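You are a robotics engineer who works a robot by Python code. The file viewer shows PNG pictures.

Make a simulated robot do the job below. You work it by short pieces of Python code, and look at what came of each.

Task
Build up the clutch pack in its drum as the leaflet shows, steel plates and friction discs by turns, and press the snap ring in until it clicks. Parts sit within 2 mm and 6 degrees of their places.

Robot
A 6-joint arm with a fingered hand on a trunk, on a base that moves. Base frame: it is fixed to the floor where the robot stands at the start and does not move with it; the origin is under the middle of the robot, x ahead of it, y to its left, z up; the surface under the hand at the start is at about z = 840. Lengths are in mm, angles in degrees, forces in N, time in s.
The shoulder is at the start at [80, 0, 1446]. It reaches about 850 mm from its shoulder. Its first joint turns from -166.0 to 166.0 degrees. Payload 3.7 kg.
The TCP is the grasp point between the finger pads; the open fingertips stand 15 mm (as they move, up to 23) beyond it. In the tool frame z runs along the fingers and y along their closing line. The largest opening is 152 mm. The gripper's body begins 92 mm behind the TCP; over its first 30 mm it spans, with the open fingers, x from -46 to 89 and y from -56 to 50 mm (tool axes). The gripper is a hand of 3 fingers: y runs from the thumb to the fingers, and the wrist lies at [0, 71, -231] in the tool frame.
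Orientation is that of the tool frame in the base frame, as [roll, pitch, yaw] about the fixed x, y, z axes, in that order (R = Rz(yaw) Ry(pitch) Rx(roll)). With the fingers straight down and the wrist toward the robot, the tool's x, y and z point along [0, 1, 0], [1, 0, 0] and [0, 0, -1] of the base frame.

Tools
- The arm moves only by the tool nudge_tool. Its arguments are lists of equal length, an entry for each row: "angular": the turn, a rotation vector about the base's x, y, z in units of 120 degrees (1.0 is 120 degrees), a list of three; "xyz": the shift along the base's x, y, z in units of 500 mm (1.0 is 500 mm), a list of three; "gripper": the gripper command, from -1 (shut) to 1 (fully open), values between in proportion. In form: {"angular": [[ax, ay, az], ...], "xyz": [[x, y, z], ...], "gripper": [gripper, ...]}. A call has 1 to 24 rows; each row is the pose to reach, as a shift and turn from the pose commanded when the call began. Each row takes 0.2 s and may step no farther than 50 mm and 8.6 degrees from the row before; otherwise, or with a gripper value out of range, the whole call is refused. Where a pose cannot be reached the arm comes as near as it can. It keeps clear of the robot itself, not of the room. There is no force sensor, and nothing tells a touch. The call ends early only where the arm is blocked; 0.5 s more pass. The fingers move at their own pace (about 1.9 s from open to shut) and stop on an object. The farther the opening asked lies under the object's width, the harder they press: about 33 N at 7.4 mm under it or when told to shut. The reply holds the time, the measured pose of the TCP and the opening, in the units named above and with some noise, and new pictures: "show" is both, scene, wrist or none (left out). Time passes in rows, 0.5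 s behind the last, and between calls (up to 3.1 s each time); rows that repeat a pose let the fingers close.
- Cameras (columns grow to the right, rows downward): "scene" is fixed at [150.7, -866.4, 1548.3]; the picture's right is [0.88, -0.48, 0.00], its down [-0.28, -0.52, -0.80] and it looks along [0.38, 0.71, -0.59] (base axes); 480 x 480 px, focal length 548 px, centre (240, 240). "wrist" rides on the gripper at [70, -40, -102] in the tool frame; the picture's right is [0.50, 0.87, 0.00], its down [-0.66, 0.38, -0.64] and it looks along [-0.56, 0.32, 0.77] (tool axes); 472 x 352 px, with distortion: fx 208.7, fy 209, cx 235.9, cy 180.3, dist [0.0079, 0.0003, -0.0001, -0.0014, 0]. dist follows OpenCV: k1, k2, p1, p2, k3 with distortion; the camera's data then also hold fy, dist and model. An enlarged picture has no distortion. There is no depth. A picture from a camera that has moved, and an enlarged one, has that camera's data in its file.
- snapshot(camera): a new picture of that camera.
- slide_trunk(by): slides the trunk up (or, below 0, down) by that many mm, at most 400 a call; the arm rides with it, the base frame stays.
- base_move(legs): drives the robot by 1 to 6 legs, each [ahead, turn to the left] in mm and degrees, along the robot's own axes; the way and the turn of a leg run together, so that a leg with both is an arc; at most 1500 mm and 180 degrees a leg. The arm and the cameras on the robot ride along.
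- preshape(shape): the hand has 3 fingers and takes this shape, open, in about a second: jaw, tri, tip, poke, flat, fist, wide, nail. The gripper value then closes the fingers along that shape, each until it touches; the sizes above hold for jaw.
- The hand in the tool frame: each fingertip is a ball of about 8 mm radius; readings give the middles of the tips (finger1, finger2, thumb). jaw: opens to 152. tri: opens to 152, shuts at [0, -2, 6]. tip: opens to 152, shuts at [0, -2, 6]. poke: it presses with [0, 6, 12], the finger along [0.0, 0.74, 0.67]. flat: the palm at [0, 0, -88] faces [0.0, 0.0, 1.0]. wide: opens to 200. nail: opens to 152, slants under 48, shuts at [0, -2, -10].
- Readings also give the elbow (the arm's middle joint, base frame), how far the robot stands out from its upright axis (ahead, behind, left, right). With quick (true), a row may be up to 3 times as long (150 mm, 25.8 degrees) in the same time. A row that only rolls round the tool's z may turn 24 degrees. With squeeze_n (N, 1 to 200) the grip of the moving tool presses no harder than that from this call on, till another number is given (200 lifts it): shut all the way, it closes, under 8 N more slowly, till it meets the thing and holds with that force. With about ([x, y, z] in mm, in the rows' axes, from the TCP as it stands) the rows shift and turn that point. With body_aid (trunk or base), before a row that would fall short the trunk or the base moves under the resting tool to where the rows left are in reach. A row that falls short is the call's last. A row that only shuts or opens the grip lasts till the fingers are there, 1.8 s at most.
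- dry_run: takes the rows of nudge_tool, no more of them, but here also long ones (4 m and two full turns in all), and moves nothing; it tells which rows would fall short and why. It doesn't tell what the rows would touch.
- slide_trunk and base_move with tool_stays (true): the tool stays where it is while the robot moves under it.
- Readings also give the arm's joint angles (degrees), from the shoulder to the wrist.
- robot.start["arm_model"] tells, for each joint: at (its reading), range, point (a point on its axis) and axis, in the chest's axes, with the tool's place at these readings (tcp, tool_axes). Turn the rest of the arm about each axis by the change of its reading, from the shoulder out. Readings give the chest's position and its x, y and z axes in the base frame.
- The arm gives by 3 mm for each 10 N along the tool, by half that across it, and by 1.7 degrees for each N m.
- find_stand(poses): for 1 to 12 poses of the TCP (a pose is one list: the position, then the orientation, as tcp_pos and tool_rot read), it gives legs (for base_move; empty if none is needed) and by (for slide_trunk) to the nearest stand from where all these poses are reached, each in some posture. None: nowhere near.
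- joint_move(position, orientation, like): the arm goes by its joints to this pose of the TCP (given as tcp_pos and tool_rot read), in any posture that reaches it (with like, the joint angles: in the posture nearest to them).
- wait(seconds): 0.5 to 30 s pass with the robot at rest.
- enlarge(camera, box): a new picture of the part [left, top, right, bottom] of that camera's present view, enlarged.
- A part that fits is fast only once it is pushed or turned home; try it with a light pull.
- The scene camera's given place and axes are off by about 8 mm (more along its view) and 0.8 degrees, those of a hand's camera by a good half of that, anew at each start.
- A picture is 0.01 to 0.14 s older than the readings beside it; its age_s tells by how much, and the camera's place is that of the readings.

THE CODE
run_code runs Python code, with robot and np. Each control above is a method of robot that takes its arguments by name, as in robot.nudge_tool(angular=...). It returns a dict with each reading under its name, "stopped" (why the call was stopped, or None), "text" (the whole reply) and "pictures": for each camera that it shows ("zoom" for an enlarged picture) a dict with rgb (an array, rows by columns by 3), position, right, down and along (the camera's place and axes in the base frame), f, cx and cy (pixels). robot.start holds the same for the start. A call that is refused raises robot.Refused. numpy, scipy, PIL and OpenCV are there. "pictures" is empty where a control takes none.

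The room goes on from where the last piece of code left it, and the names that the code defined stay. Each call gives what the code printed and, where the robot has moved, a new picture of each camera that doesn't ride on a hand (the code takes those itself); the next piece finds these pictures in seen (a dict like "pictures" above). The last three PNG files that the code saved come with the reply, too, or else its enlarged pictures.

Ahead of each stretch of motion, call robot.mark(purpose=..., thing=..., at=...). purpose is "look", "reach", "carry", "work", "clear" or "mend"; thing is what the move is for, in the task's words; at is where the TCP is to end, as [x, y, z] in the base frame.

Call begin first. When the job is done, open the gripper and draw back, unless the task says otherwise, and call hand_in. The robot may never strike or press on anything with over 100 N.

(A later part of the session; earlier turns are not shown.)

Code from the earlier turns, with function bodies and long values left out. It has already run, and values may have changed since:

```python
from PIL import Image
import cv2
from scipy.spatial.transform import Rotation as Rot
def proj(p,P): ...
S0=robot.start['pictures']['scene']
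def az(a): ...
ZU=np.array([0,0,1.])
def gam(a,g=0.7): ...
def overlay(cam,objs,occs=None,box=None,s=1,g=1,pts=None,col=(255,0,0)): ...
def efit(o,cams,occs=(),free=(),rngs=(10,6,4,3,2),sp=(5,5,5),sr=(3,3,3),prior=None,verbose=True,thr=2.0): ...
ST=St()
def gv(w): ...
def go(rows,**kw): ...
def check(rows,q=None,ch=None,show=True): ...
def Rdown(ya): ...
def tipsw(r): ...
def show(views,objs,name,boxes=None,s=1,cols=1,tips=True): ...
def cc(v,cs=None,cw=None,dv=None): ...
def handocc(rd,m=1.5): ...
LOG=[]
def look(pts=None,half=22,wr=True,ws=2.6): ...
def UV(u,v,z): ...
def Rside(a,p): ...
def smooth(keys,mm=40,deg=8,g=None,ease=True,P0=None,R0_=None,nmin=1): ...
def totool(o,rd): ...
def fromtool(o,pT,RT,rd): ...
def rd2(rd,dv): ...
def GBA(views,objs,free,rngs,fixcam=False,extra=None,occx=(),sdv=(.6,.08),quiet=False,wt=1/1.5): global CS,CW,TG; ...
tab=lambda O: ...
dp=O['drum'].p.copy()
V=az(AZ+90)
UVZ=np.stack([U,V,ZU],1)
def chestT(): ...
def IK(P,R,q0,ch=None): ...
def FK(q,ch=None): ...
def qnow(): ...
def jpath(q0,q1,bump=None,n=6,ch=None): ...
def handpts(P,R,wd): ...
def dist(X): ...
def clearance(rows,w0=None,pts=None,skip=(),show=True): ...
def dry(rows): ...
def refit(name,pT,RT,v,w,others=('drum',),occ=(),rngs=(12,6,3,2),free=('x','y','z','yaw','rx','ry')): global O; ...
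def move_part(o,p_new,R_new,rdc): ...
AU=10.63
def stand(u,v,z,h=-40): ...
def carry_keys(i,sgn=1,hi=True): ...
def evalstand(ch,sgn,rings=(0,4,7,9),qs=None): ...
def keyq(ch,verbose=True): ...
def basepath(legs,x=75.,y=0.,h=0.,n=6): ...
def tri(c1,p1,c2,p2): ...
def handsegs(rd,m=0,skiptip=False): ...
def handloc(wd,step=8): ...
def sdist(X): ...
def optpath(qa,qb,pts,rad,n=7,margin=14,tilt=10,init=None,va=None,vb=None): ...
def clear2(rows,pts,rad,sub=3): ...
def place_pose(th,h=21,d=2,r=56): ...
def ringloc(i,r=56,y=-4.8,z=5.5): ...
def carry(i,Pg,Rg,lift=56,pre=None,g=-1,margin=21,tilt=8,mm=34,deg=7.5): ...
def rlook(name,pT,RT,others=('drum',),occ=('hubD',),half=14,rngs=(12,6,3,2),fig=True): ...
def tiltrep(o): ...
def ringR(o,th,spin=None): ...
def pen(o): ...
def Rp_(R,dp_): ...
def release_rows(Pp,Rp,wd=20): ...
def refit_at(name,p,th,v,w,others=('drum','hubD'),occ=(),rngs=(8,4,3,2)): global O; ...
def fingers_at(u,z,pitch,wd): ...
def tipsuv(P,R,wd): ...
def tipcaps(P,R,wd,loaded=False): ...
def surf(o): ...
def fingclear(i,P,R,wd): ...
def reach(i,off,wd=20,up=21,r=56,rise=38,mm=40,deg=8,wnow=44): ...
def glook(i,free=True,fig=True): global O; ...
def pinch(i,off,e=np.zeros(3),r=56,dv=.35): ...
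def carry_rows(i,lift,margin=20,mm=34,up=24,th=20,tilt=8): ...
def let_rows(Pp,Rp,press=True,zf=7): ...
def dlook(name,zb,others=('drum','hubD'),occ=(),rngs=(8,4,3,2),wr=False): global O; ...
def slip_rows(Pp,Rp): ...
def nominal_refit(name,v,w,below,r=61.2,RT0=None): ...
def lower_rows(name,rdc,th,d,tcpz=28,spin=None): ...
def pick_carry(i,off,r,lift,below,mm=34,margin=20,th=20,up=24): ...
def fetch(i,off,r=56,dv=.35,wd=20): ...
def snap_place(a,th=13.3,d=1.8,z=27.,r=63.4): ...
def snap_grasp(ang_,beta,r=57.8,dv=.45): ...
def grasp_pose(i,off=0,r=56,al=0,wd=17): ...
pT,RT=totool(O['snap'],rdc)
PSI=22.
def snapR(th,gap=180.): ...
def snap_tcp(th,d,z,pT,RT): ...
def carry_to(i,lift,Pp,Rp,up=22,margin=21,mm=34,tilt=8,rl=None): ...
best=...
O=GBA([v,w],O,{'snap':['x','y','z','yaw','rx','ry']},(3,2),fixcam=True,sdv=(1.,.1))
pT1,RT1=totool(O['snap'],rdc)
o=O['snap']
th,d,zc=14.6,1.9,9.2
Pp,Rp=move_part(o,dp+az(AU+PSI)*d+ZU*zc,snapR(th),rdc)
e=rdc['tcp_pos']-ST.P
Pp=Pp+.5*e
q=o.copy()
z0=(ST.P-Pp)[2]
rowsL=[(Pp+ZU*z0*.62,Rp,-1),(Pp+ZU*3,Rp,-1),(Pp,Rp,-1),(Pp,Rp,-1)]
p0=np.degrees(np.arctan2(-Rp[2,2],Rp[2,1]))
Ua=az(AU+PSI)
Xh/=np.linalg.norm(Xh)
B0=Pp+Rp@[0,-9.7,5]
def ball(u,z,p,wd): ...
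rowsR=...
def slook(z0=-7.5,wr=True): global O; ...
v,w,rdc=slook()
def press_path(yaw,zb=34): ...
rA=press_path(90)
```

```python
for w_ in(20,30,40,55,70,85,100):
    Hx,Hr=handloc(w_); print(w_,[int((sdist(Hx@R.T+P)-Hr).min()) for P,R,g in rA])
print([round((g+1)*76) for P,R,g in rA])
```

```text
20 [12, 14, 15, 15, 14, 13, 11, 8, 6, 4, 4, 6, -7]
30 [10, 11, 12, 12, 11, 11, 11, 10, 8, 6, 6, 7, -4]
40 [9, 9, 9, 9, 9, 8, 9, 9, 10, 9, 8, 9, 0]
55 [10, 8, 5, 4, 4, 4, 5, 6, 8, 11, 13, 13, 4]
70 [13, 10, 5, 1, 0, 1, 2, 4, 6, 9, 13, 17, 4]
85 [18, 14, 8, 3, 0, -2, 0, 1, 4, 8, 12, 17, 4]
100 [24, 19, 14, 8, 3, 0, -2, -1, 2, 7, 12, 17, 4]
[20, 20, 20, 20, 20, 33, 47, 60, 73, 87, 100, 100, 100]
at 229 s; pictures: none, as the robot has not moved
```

```python
Rb=Rdown(AU+90); W=[20,20,20,25,31,37,42,50,64,80,96,99.5]
rows=[(P+ZU*1.5*np.sin(np.pi*k/11),R,gv(w_)) for k,((P,R,g),w_) in enumerate(zip(rA[:12],W))]+[(dp+ZU*z,Rb,gv(99.5)) for z in(26,19,16)]
check(rows); assert dry(rows)
robot.mark(purpose='reach',thing='snap ring',at=(dp+ZU*10).round(1).tolist())
r=go(rows); v,w,rdc=slook()
T=(tipsw(rdc)-dp)@UVZ; print('tips r',np.hypot(T[:,0],T[:,1]),'az',np.degrees(np.arctan2(T[:,1],T[:,0])))
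```

```text
rows 15 max err 0.0 min [-112.   -7.   77.  -41. -112.  -86.] max [ -96.   24.  119.   -1. -109.  -18.] end [-112.   24.   77.  -40. -109.  -83.] max step 8.5
dry: every row is in reach
t 232.7 stopped None tcp [489.  -65.9 932.3] err [-0.23  0.34 -0.76] rot err [-0.37  0.34  0.27] w 97.3 tips [[50.1, 29.2, 5.8], [-50.0, 29.2, 5.9], [0.6, -58.2, 6.2]] q [-112.5, 23.7, 0.0, 76.8, -40.7, -109.5, -83.8] chest [87.6, -120.8, 1449.3]
tcp by camera data [489.67 -65.65 934.81]
0 185 [ 0.24 -0.08 -7.04] | 1.5 326 [ 0.14  0.05 -5.71] | 3 326 [ 0.14  0.05 -5.71] | 4.5 206 [ 0.08  0.12 -4.25] | 
centre [ 0.14  0.05 -5.71] tilt u 0.14 v 0.05 x axis az from U 179.87
true-cmd [-0.02  0.26  0.27] tips [[-50.3, 29.2, 10.7], [49.8, 29.7, 9.9], [-0.4, -58.0, 10.3]]
tips r [58.15 57.97 57.97] az [149.89  30.82 -90.35]
at 233 s; pictures: scene, a.png, b.png
```

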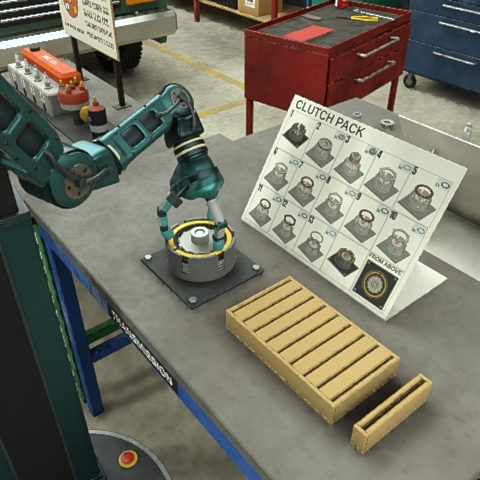

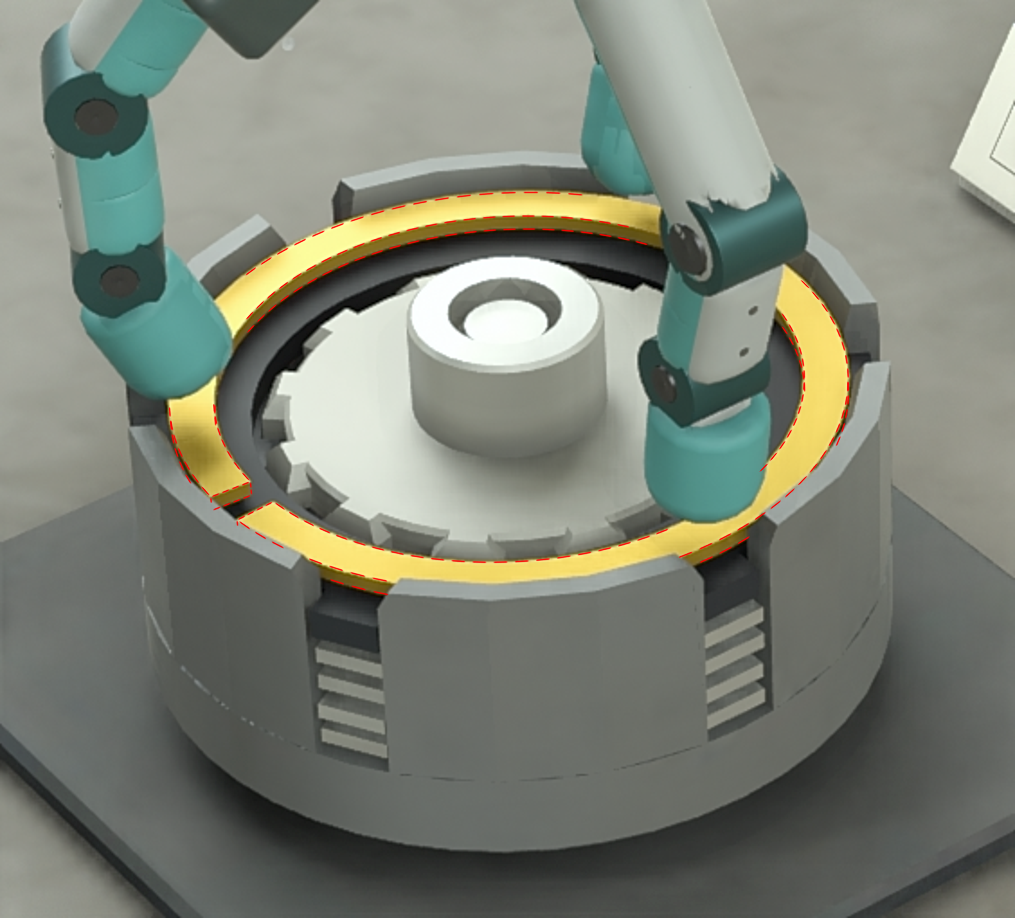

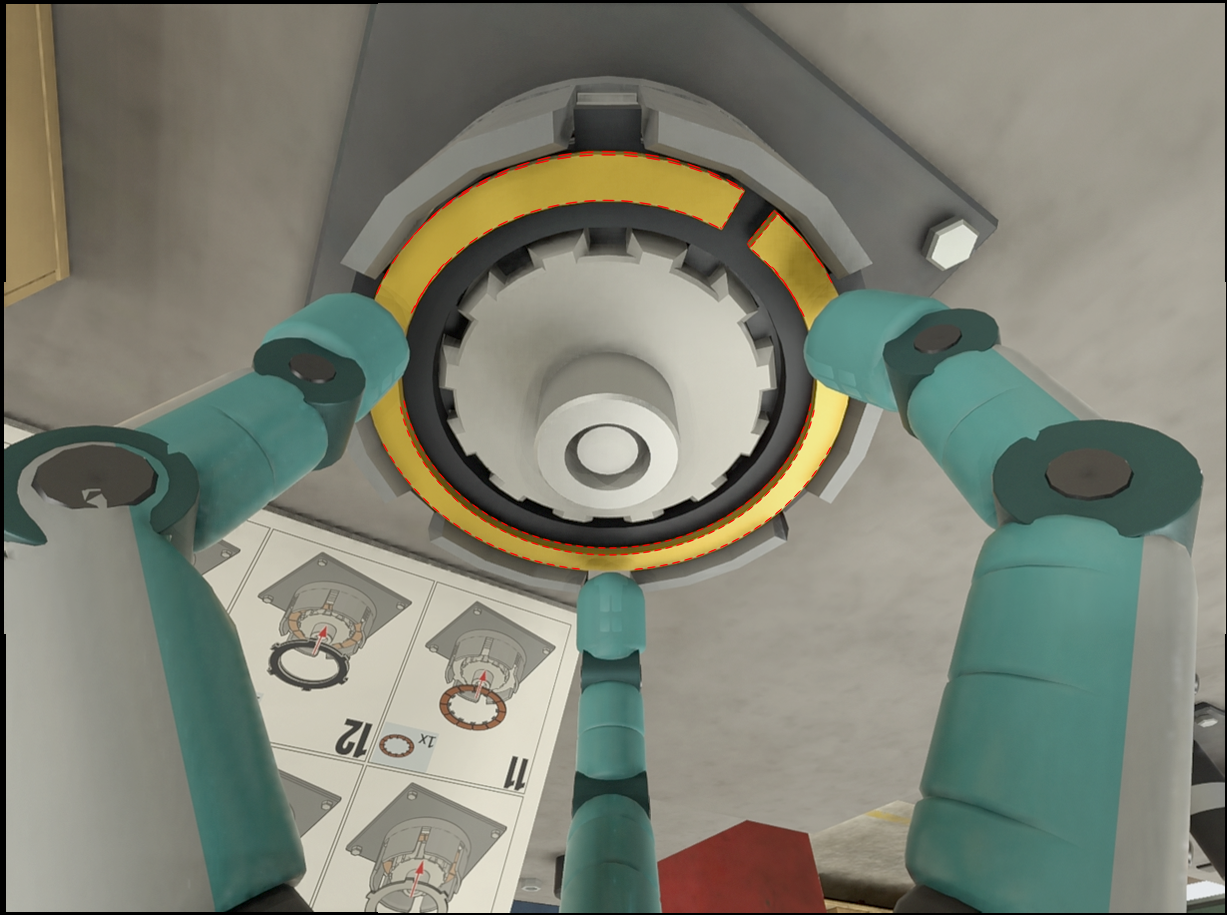

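```python
rows=[(dp+ZU*z,Rb,ST.g) for z in(11,7,4,1.5,0,0)]
robot.mark(purpose='work',thing='snap ring',at=dp.round(1).tolist())
r=go(rows); print(r['text'][:300]); v,w,rdc=slook()
T=(tipsw(rdc)-dp)@UVZ; print('tips r',np.hypot(T[:,0],T[:,1]),'az',np.degrees(np.arctan2(T[:,1],T[:,0])))
```

```text
t 234.0 stopped None tcp [489.9 -65.9 926.8] err [0.67 0.34 9.74] rot err [ 0.51 -0.    0.47] w 98.1 tips [[51.1, 28.8, 5.9], [-48.5, 28.0, 5.6], [0.6, -58.2, 6.2]] q [-112.1, 23.8, 0.0, 75.1, -39.7, -107.5, -82.8] chest [83.5, -121.8, 1449.8]
clock: 234.0
tcp_pos: [489.9, -65.9, 926.8]
tool_rot: [179.5, 0.1, -168.9]
gripper_width: 98.1
shape: jaw
fingertips: [[51.1, 28.8, 5.9], [-48.5, 28.0, 5.6], [0.6, -58.2, 6.2]]
joint angles: [-112.1, 23.8, 0.0, 75.1, -39.7, -107.5, -82.8]
elbow: [248.5, -122.1, 1151.2]
joints allow a turn about the 
tcp by camera data [491.89 -66.37 926.48]
0 291 [-0.06 -0.03 -6.8 ] | 1.5 292 [-0.06 -0.03 -6.8 ] | 3 193 [-0.3  -0.1  -4.39] | 4.5 182 [-0.31 -0.32 -4.16] | 
centre [-0.06 -0.03 -6.8 ] tilt u 0.09 v 0.13 x axis az from U 179.82
true-cmd [ 0.66 -0.28  8.88] tips [[-50.7, 28.1, 3.2], [48.9, 28.2, 3.6], [0.6, -58.4, 2.2]]
tips r [57.97 56.46 58.43] az [151.03  30.01 -89.39]
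at 234 s; pictures: scene, a.png, b.png
```

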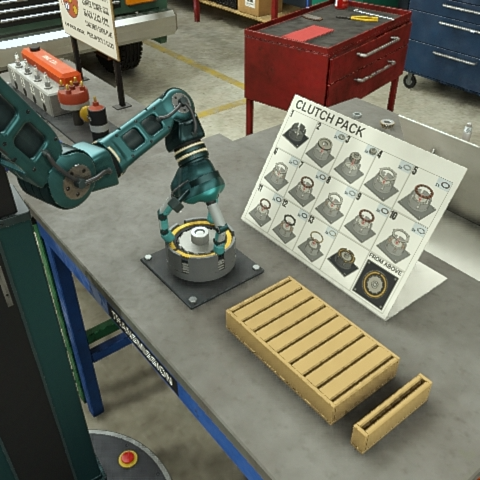

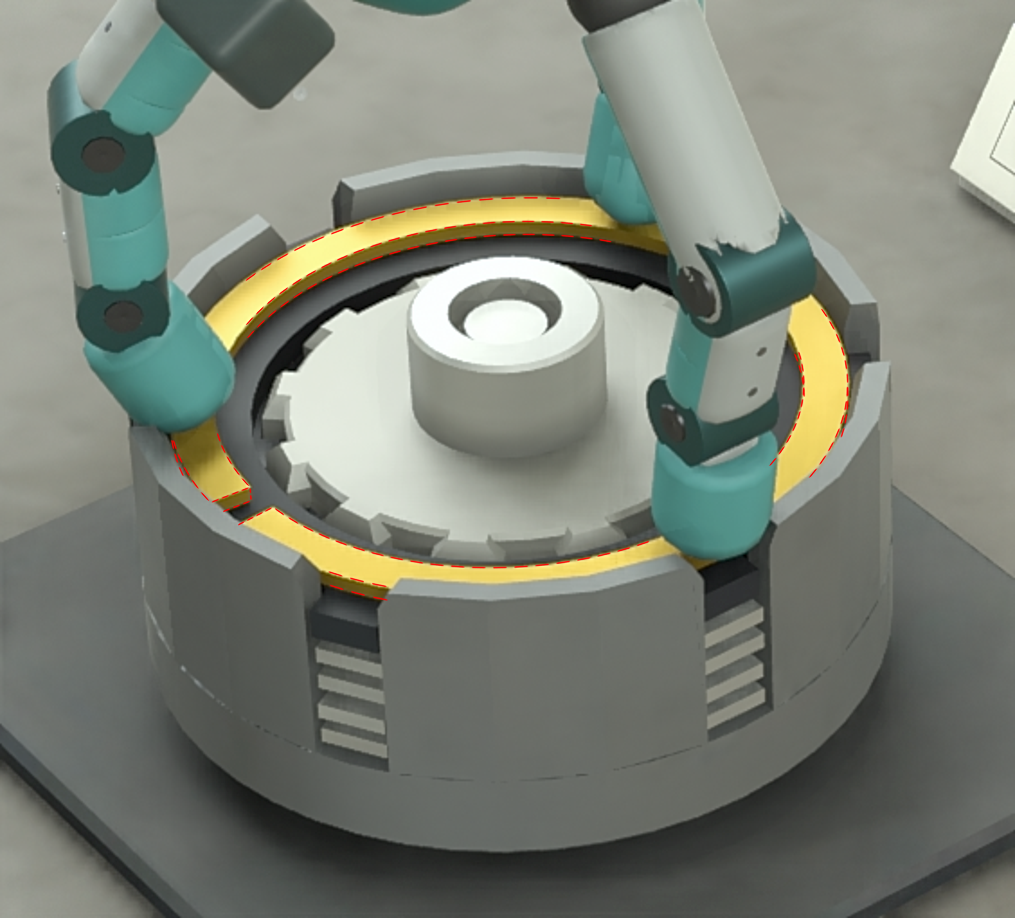

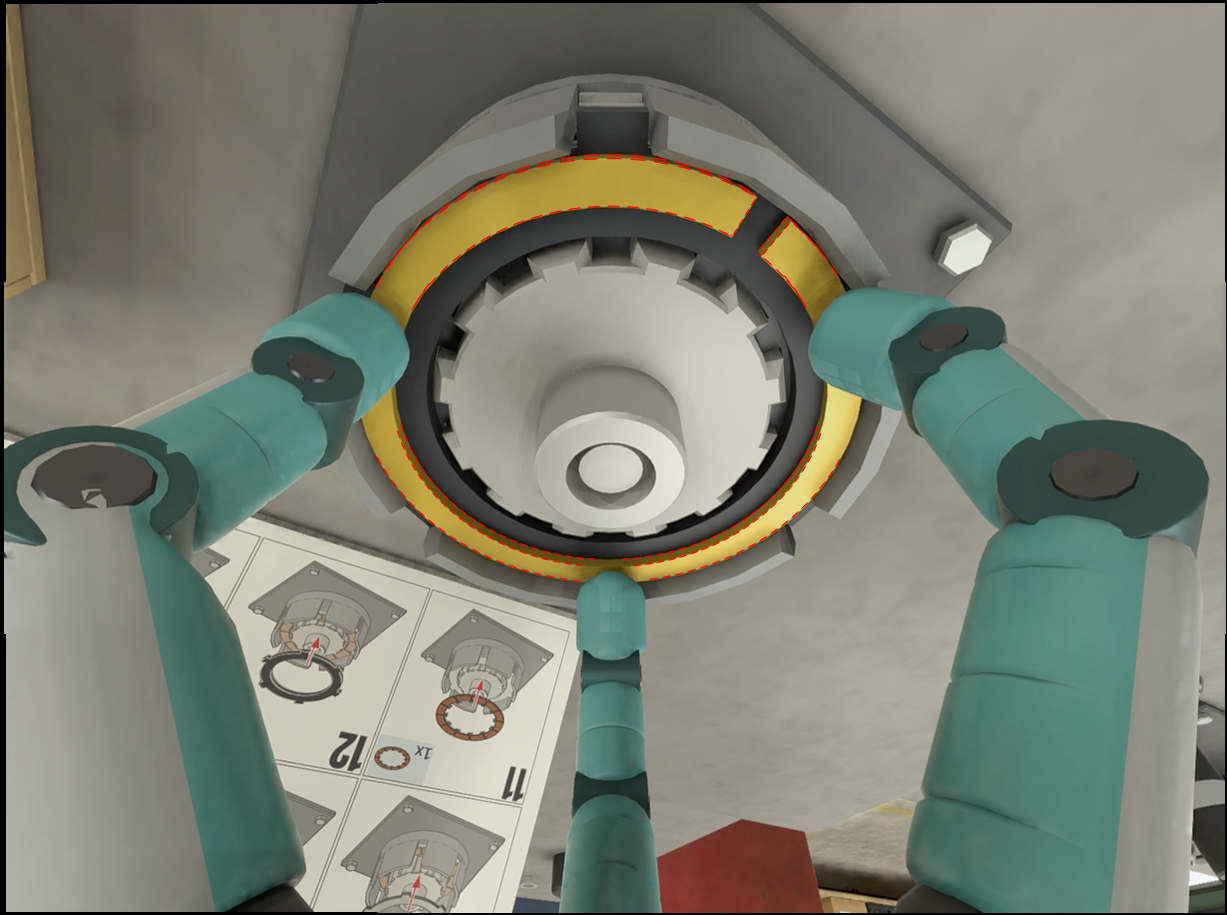

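```python
rows=[(dp+ZU*z,Rb,ST.g) for z in(-2.5,-4.5)]
r=go(rows); v,w,rdc=slook(wr=False)
```

```text
t 234.8 stopped None tcp [490.  -65.9 926.8] err [ 0.77  0.34 14.24] rot err [0.79 0.15 0.57] w 98.4 tips [[51.1, 28.8, 5.9], [-48.5, 28.0, 5.6], [0.6, -58.2, 6.2]] q [-111.9, 23.9, 0.0, 74.8, -39.2, -107.3, -82.8] chest [83.7, -122.8, 1449.0]
tcp by camera data [490.02 -66.97 926.07]
0 290 [-0.05 -0.04 -6.8 ] | 1.5 292 [-0.05 -0.04 -6.8 ] | 3 193 [-0.3  -0.05 -4.46] | 4.5 178 [-0.32 -0.34 -4.13] | 
centre [-0.05 -0.04 -6.8 ] tilt u 0.09 v 0.14 x axis az from U 179.83
true-cmd [ 0.77 -0.35 13.26] tips [[-50.6, 28.0, 3.3], [49.0, 28.2, 3.6], [0.8, -58.4, 1.7]]
at 235 s; pictures: scene, a.png
```

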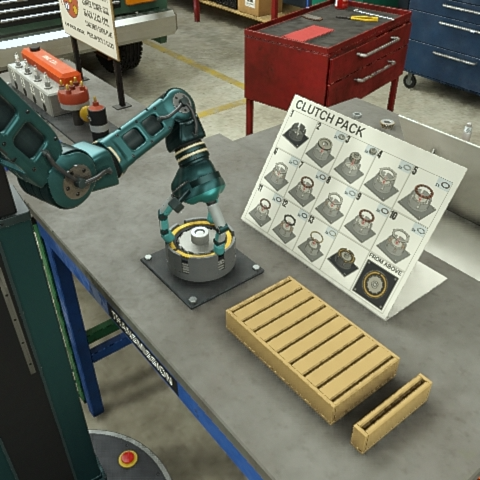

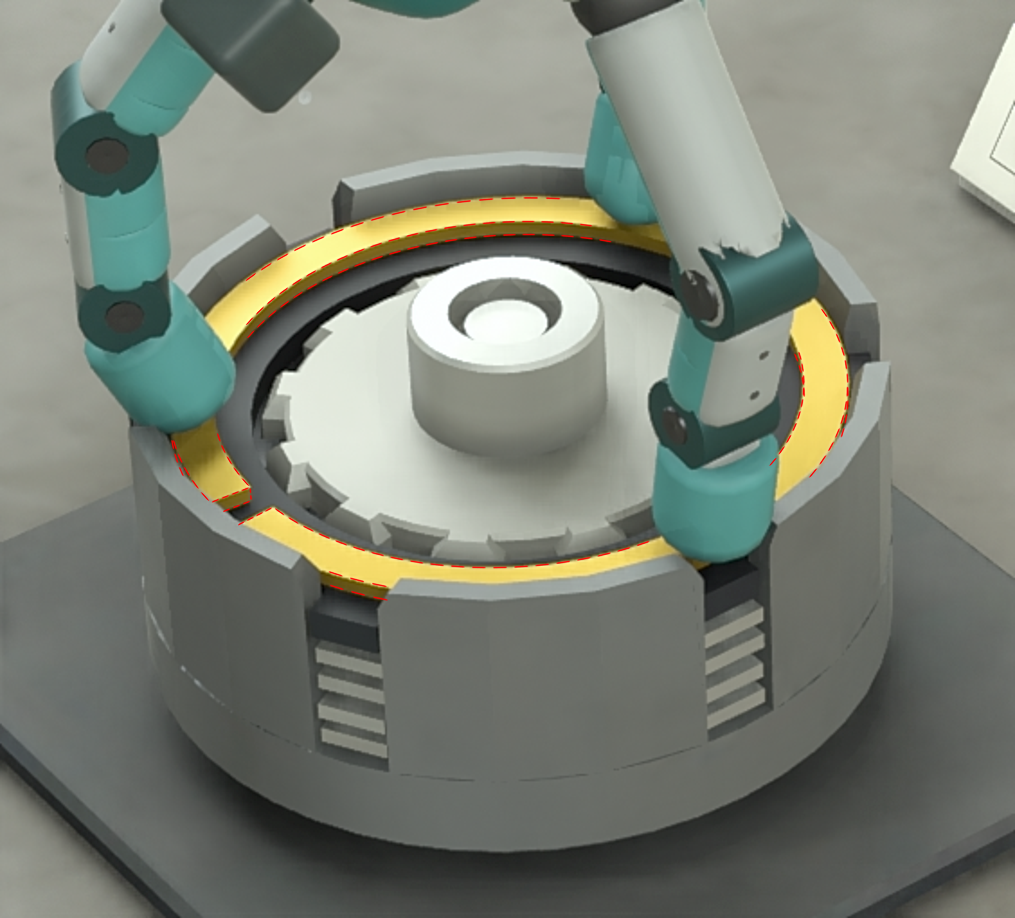

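```python
rows=[(dp+ZU*z,Rb,ST.g) for z in(4,14,25,30)]
robot.mark(purpose='clear',thing='snap ring',at=(dp+ZU*30).round(1).tolist())
r=go(rows); v,w,rdc=slook()
for x in(v,w): x['see']=['snap','black','drum','hubD']; x['occ']=[]
O=GBA([v,w],O,{n:['x','y','z','yaw','rx','ry'] for n in('snap','black','hubD')},(4,3,2),fixcam=True,sdv=(1.,.15))
for n in('snap','black','hubD'): print(n,end=' '); tiltrep(O[n])
```

```text
t 236.1 stopped None tcp [488.5 -65.1 947.3] err [-0.73  1.14  0.24] rot err [-0.23  0.16  0.37] w 100.9 tips [[49.6, 28.2, 5.4], [-51.2, 29.3, 6.2], [0.6, -58.2, 6.2]] q [-112.6, 23.8, 0.0, 79.8, -41.4, -111.8, -85.8] chest [87.5, -120.7, 1448.3]
tcp by camera data [491.   -66.   948.22]
0 370 [-0.06 -0.01 -6.81] | 1.5 371 [-0.06 -0.01 -6.81] | 3 367 [-0.05  0.   -6.81] | 4.5 205 [-0.11 -0.15 -4.37] | 
centre [-0.06 -0.01 -6.81] tilt u 0.08 v 0.12 x axis az from U 179.87
true-cmd [-0.29  0.34  0.44] tips [[-50.1, 28.3, 25.2], [50.7, 29.9, 23.9], [-0.6, -57.9, 24.4]]
[(0, 'snap', 199, 0.42), (0, 'black', 123, 0.21), (0, 'drum', 201, 0.15), (0, 'hubD', 131, 0.16), (1, 'snap', 252, 0.48), (1, 'black', 204, 0.18), (1, 'drum', 165, 0.2), (1, 'hubD', 187, 0.28)]
snap [489.2  -66.24 910.26] yaw -169.57 sd [0.05 0.07 0.08]
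black [488.67 -66.16 904.92] yaw -79.18 sd [0.06 0.07 0.09]
hubD [489.27 -66.15 879.29] yaw -139.56 sd [0.1  0.12 0.11]
dv {236.1: [0.37, -0.85, 0.31, -0.0, 0.08, -0.1]}
snap centre [-0.03  0.   -6.8 ] tilt u 0.02 v 0.10 x axis az from U 179.80
black centre [ -0.54   0.18 -12.14] tilt u 0.05 v 0.05 x axis az from U -89.81
hubD centre [  0.05   0.08 -37.76] tilt u -0.21 v -0.19 x axis az from U -150.19
at 236 s; pictures: scene, a.png, b.png
```

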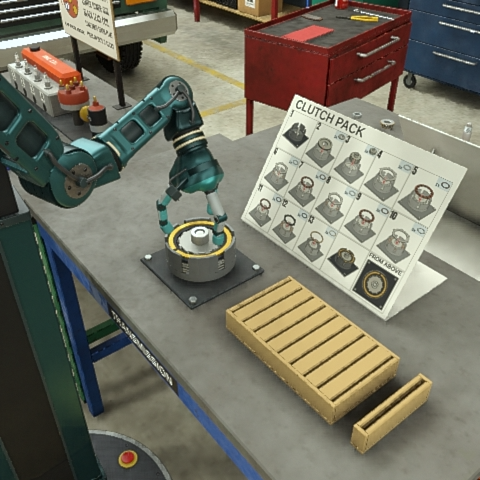

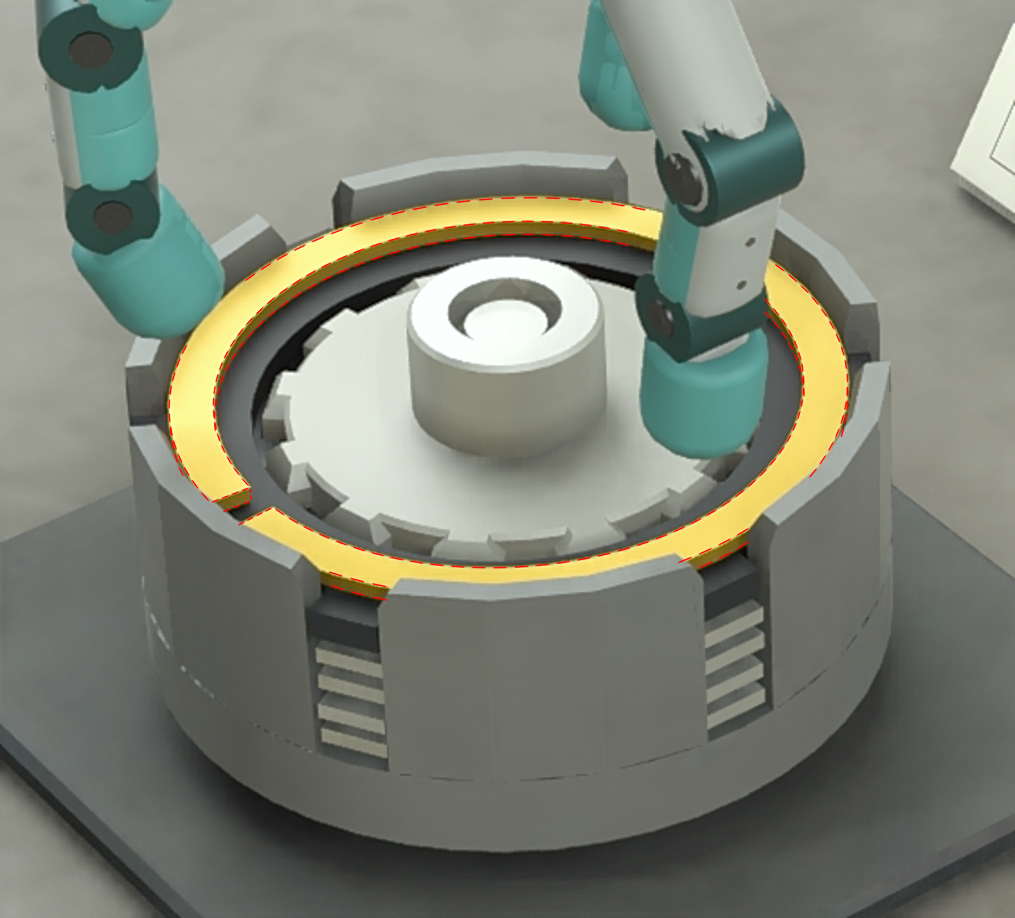

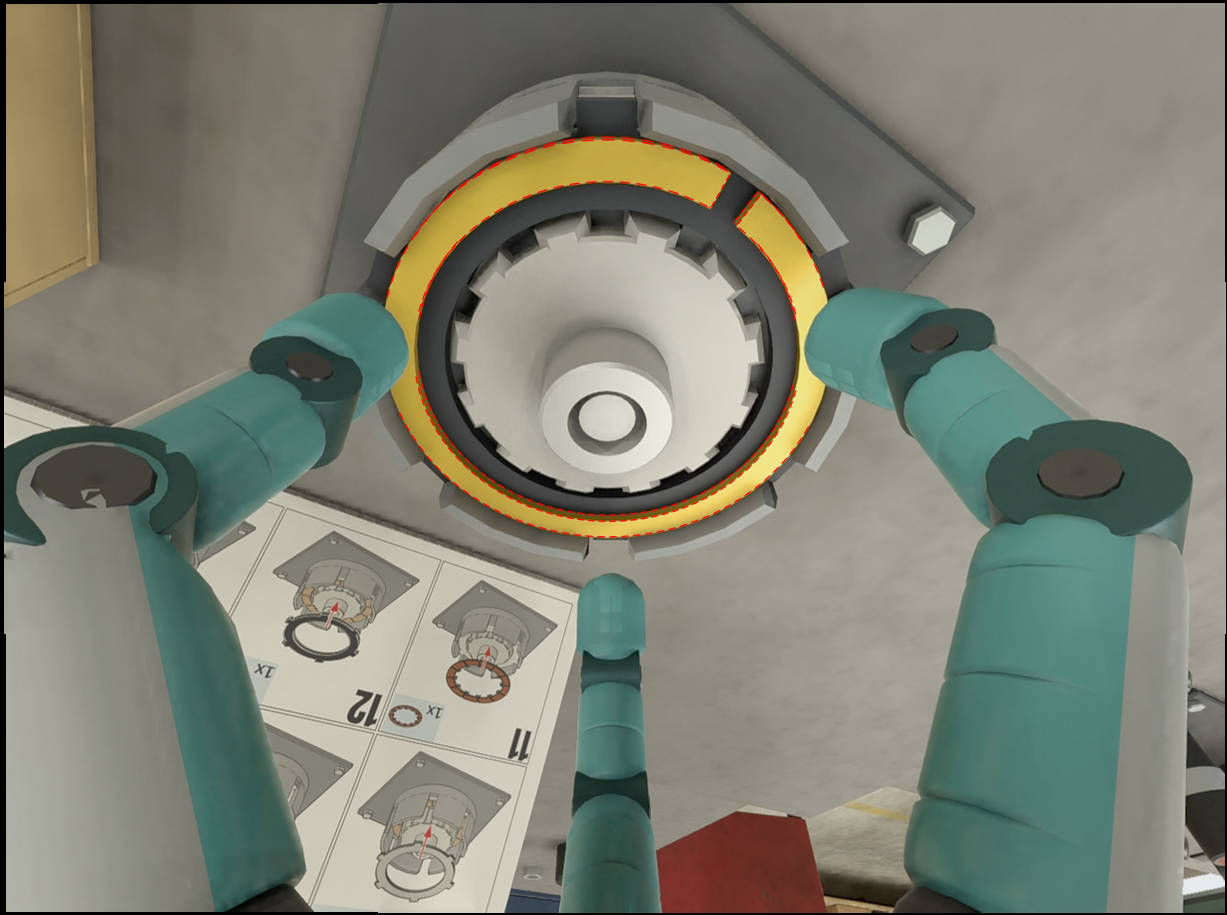

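```python
ob=[O['drum'],O['hubD'],O['black'],handocc(rdc)]
q=efit(O['snap'],[cc(v),cc(w)],ob,free=('Ro','Ri','t'),rngs=(4,3,2))
print('after: top %.2f bottom %.2f'%((q.p-dp)[2]+q.g['t']/2,(q.p-dp)[2]-q.g['t']/2))
vb,wb=LOG[-4]; o=O['snap'].copy(); o.p=dp+UV(.14,.05,-5.71)
q=efit(o,[cc(vb),cc(wb)],[O['drum'],O['hubD'],O['black'],handocc(vb['rd'])],free=('Ro','Ri','t'),rngs=(4,3,2))
print('before: top %.2f bottom %.2f'%((q.p-dp)[2]+q.g['t']/2,(q.p-dp)[2]-q.g['t']/2))
def cropat(v,P,h=70,s=4):
    x,y=proj(cc(v),P[None])[0].astype(int); return cv2.resize(gam(v['rgb'][y-h:y+h,x-h:x+h],.6),None,fx=s,fy=s,interpolation=cv2.INTER_CUBIC)
Pq=dp+az(AU+210)*62-ZU*8
Image.fromarray(np.hstack([cropat(vb,Pq),cropat(v,Pq)])).save('a.png')
Rl=lambda b:Rot.from_rotvec(-V*np.radians(b)).as_matrix()@Rb
rows=smooth([(dp+UV(-5,-3,62),Rl(7)),(dp+UV(-40,-25,125),Rl(22)),(dp+UV(-80,-50,165),Rl(36))],mm=36,deg=7,g=1.)
rows[0]=(rows[0][0],rows[0][1],ST.g)
check(rows); dry(rows); Hx,Hr=handloc(152); print(clear2(rows,Hx,Hr).round())
```

```text
snap n [197, 252] inl 424 p [489.24 -66.22 910.27] dx [-0.04  0.01 -0.01 -0.09 -0.04 -0.01] sd [0.03 0.03 0.05 0.04 0.04 0.07] {'Ro': 62.27, 'Ri': 53.87, 't': 2.99}
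after: top -5.30 bottom -8.28
snap n [176, 234] inl 392 p [489.36 -66.11 911.38] dx [-0.    0.05 -0.04 -0.1  -0.01 -0.06] sd [0.03 0.04 0.05 0.04 0.04 0.06] {'Ro': 62.23, 'Ri': 53.85, 't': 3.06}
before: top -4.14 bottom -7.20
rows 7 max err 1.0 min [-117.   -5.   86.  -54. -115.  -90.] max [-113.   22.  141.  -43. -109.  -86.] end [-117.   -5.  141.  -54. -109.  -86.] max step 11.7
dry: every row is in reach
[ 27.  33.  53.  73.  91. 107. 120.]
at 236 s; pictures: scene, a.png
```

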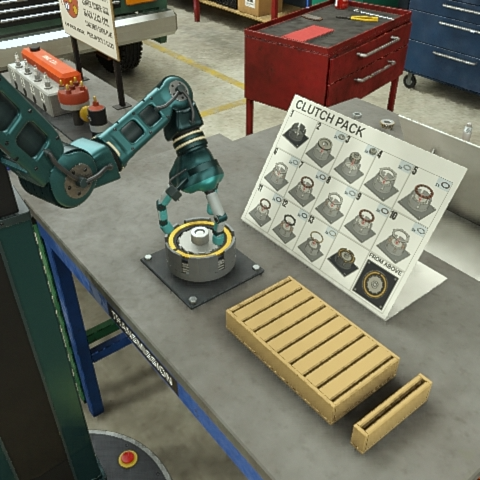

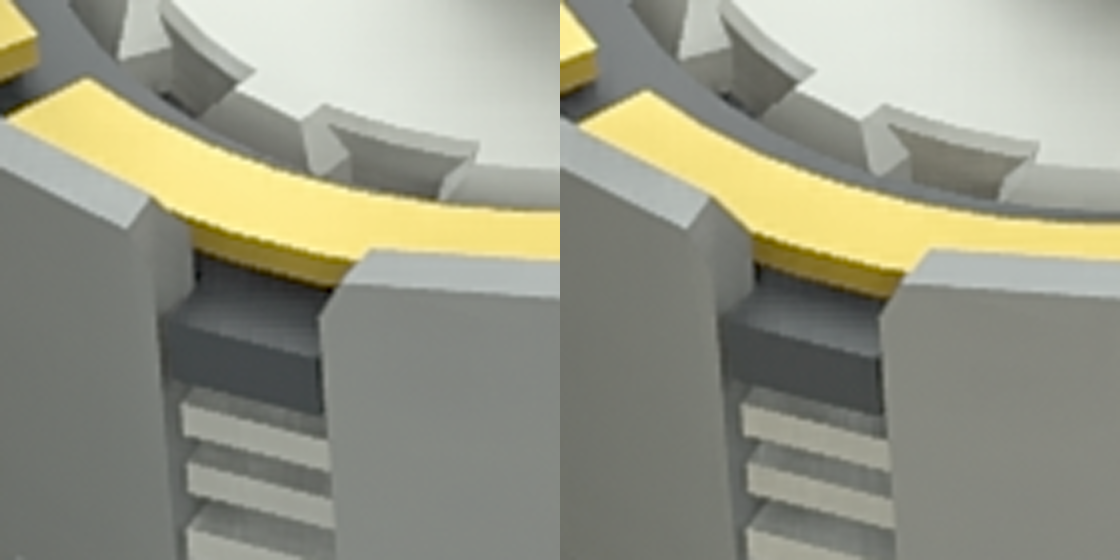

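```python
robot.mark(purpose='clear',thing='clutch pack',at=rows[-1][0].round(1).tolist())
r=go(rows); v,w,rdc=slook(wr=False)
sc=robot.snapshot(camera='scene')['pictures']['scene']
s0=robot.start['pictures']['scene']['rgb'] if 'scene' in robot.start['pictures'] else S0['rgb']
Image.fromarray(np.hstack([s0,sc['rgb']])).resize((1536,768),Image.BICUBIC).save('b.png')
```

```text
t 238.6 stopped None tcp [ 419.7 -130.  1083. ] err [-0.13  0.13  0.94] rot err [-0.49  0.41  0.28] w 150.1 tips [[72.5, 42.1, 5.7], [-73.0, 41.0, 5.9], [0.4, -85.0, 6.1]] q [-117.3, -4.9, 0.0, 140.9, -54.3, -109.1, -86.4] chest [87.0, -120.4, 1448.4]
tcp by camera data [ 419.01 -131.22 1083.13]
0 438 [ 0.09  0.06 -6.86] | 1.5 438 [ 0.09  0.06 -6.86] | 3 439 [ 0.09  0.05 -6.85] | 4.5 257 [-0.42 -0.3  -4.63] | 
centre [ 0.09  0.05 -6.85] tilt u 0.09 v 0.11 x axis az from U 179.83
true-cmd [-0.45  0.15  0.6 ] tips [[-136.4, -8.4, 118.6], [-17.8, -8.2, 202.9], [-76.7, -134.9, 160.9]]
at 239 s; pictures: scene, a.png, b.png
```

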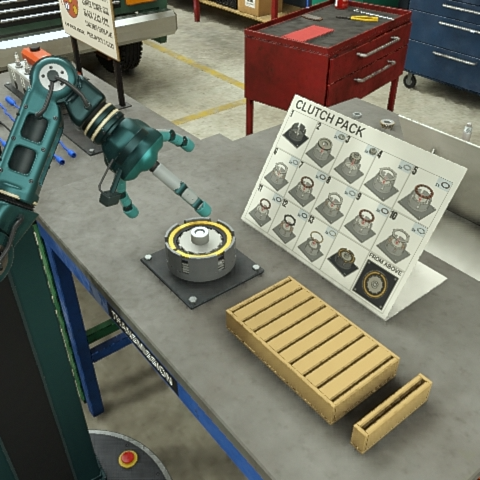

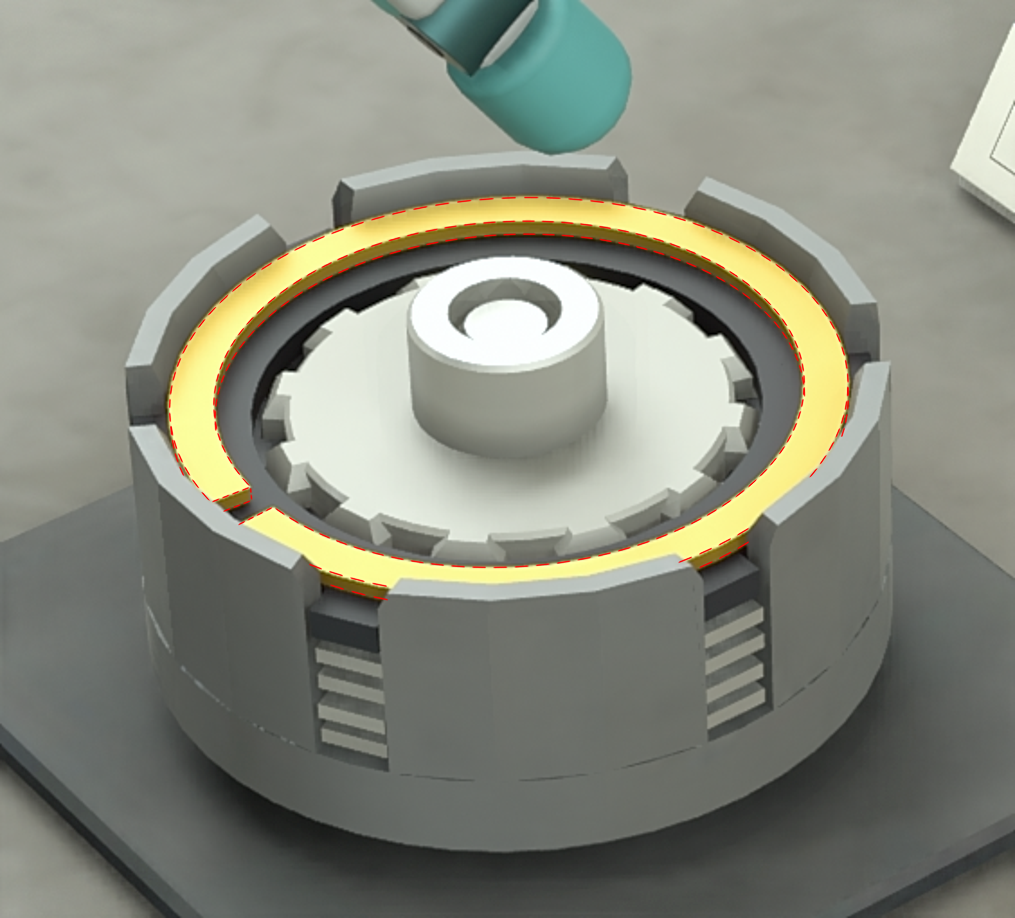

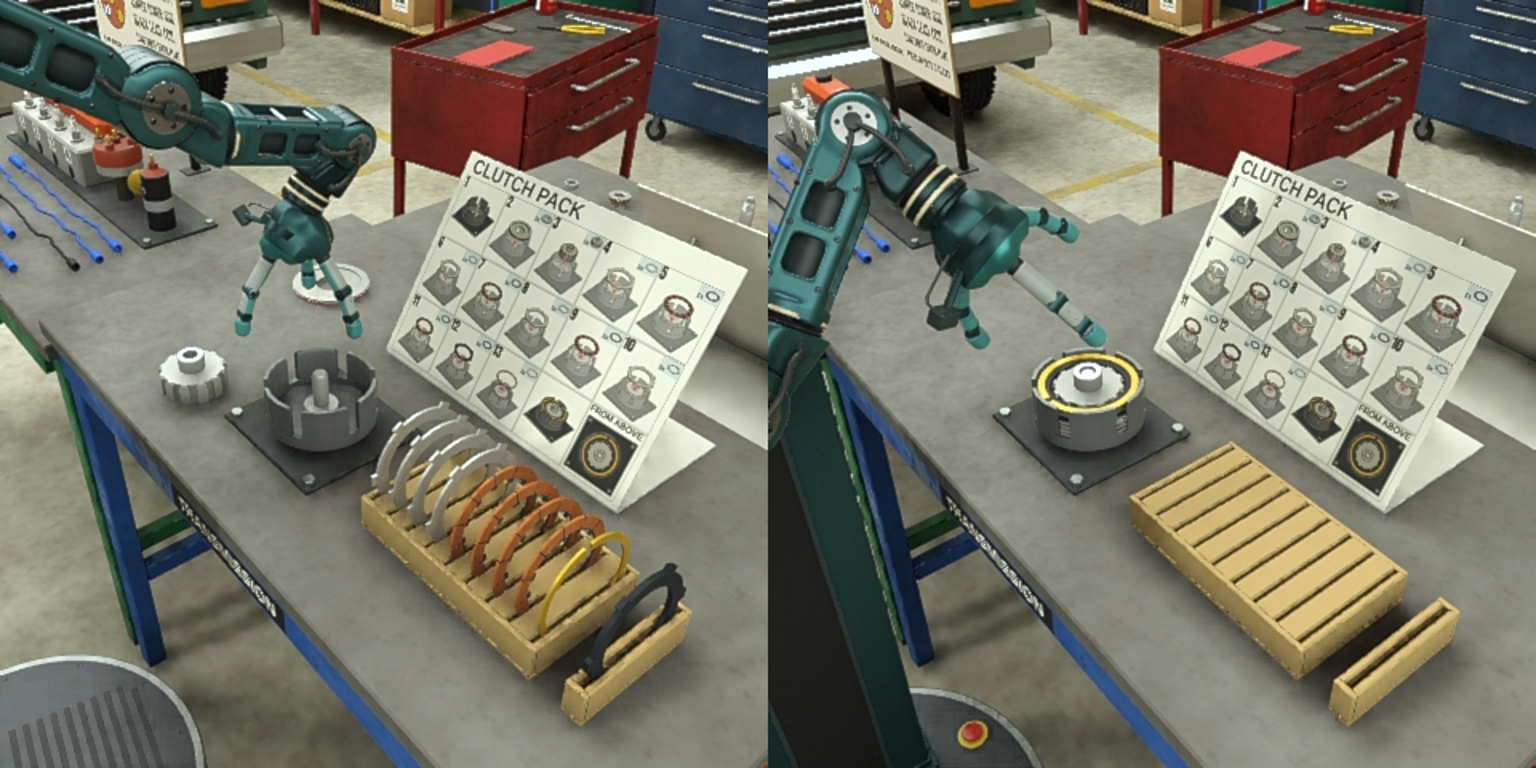

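Request:
hand_in()

```text
Handed in.
```

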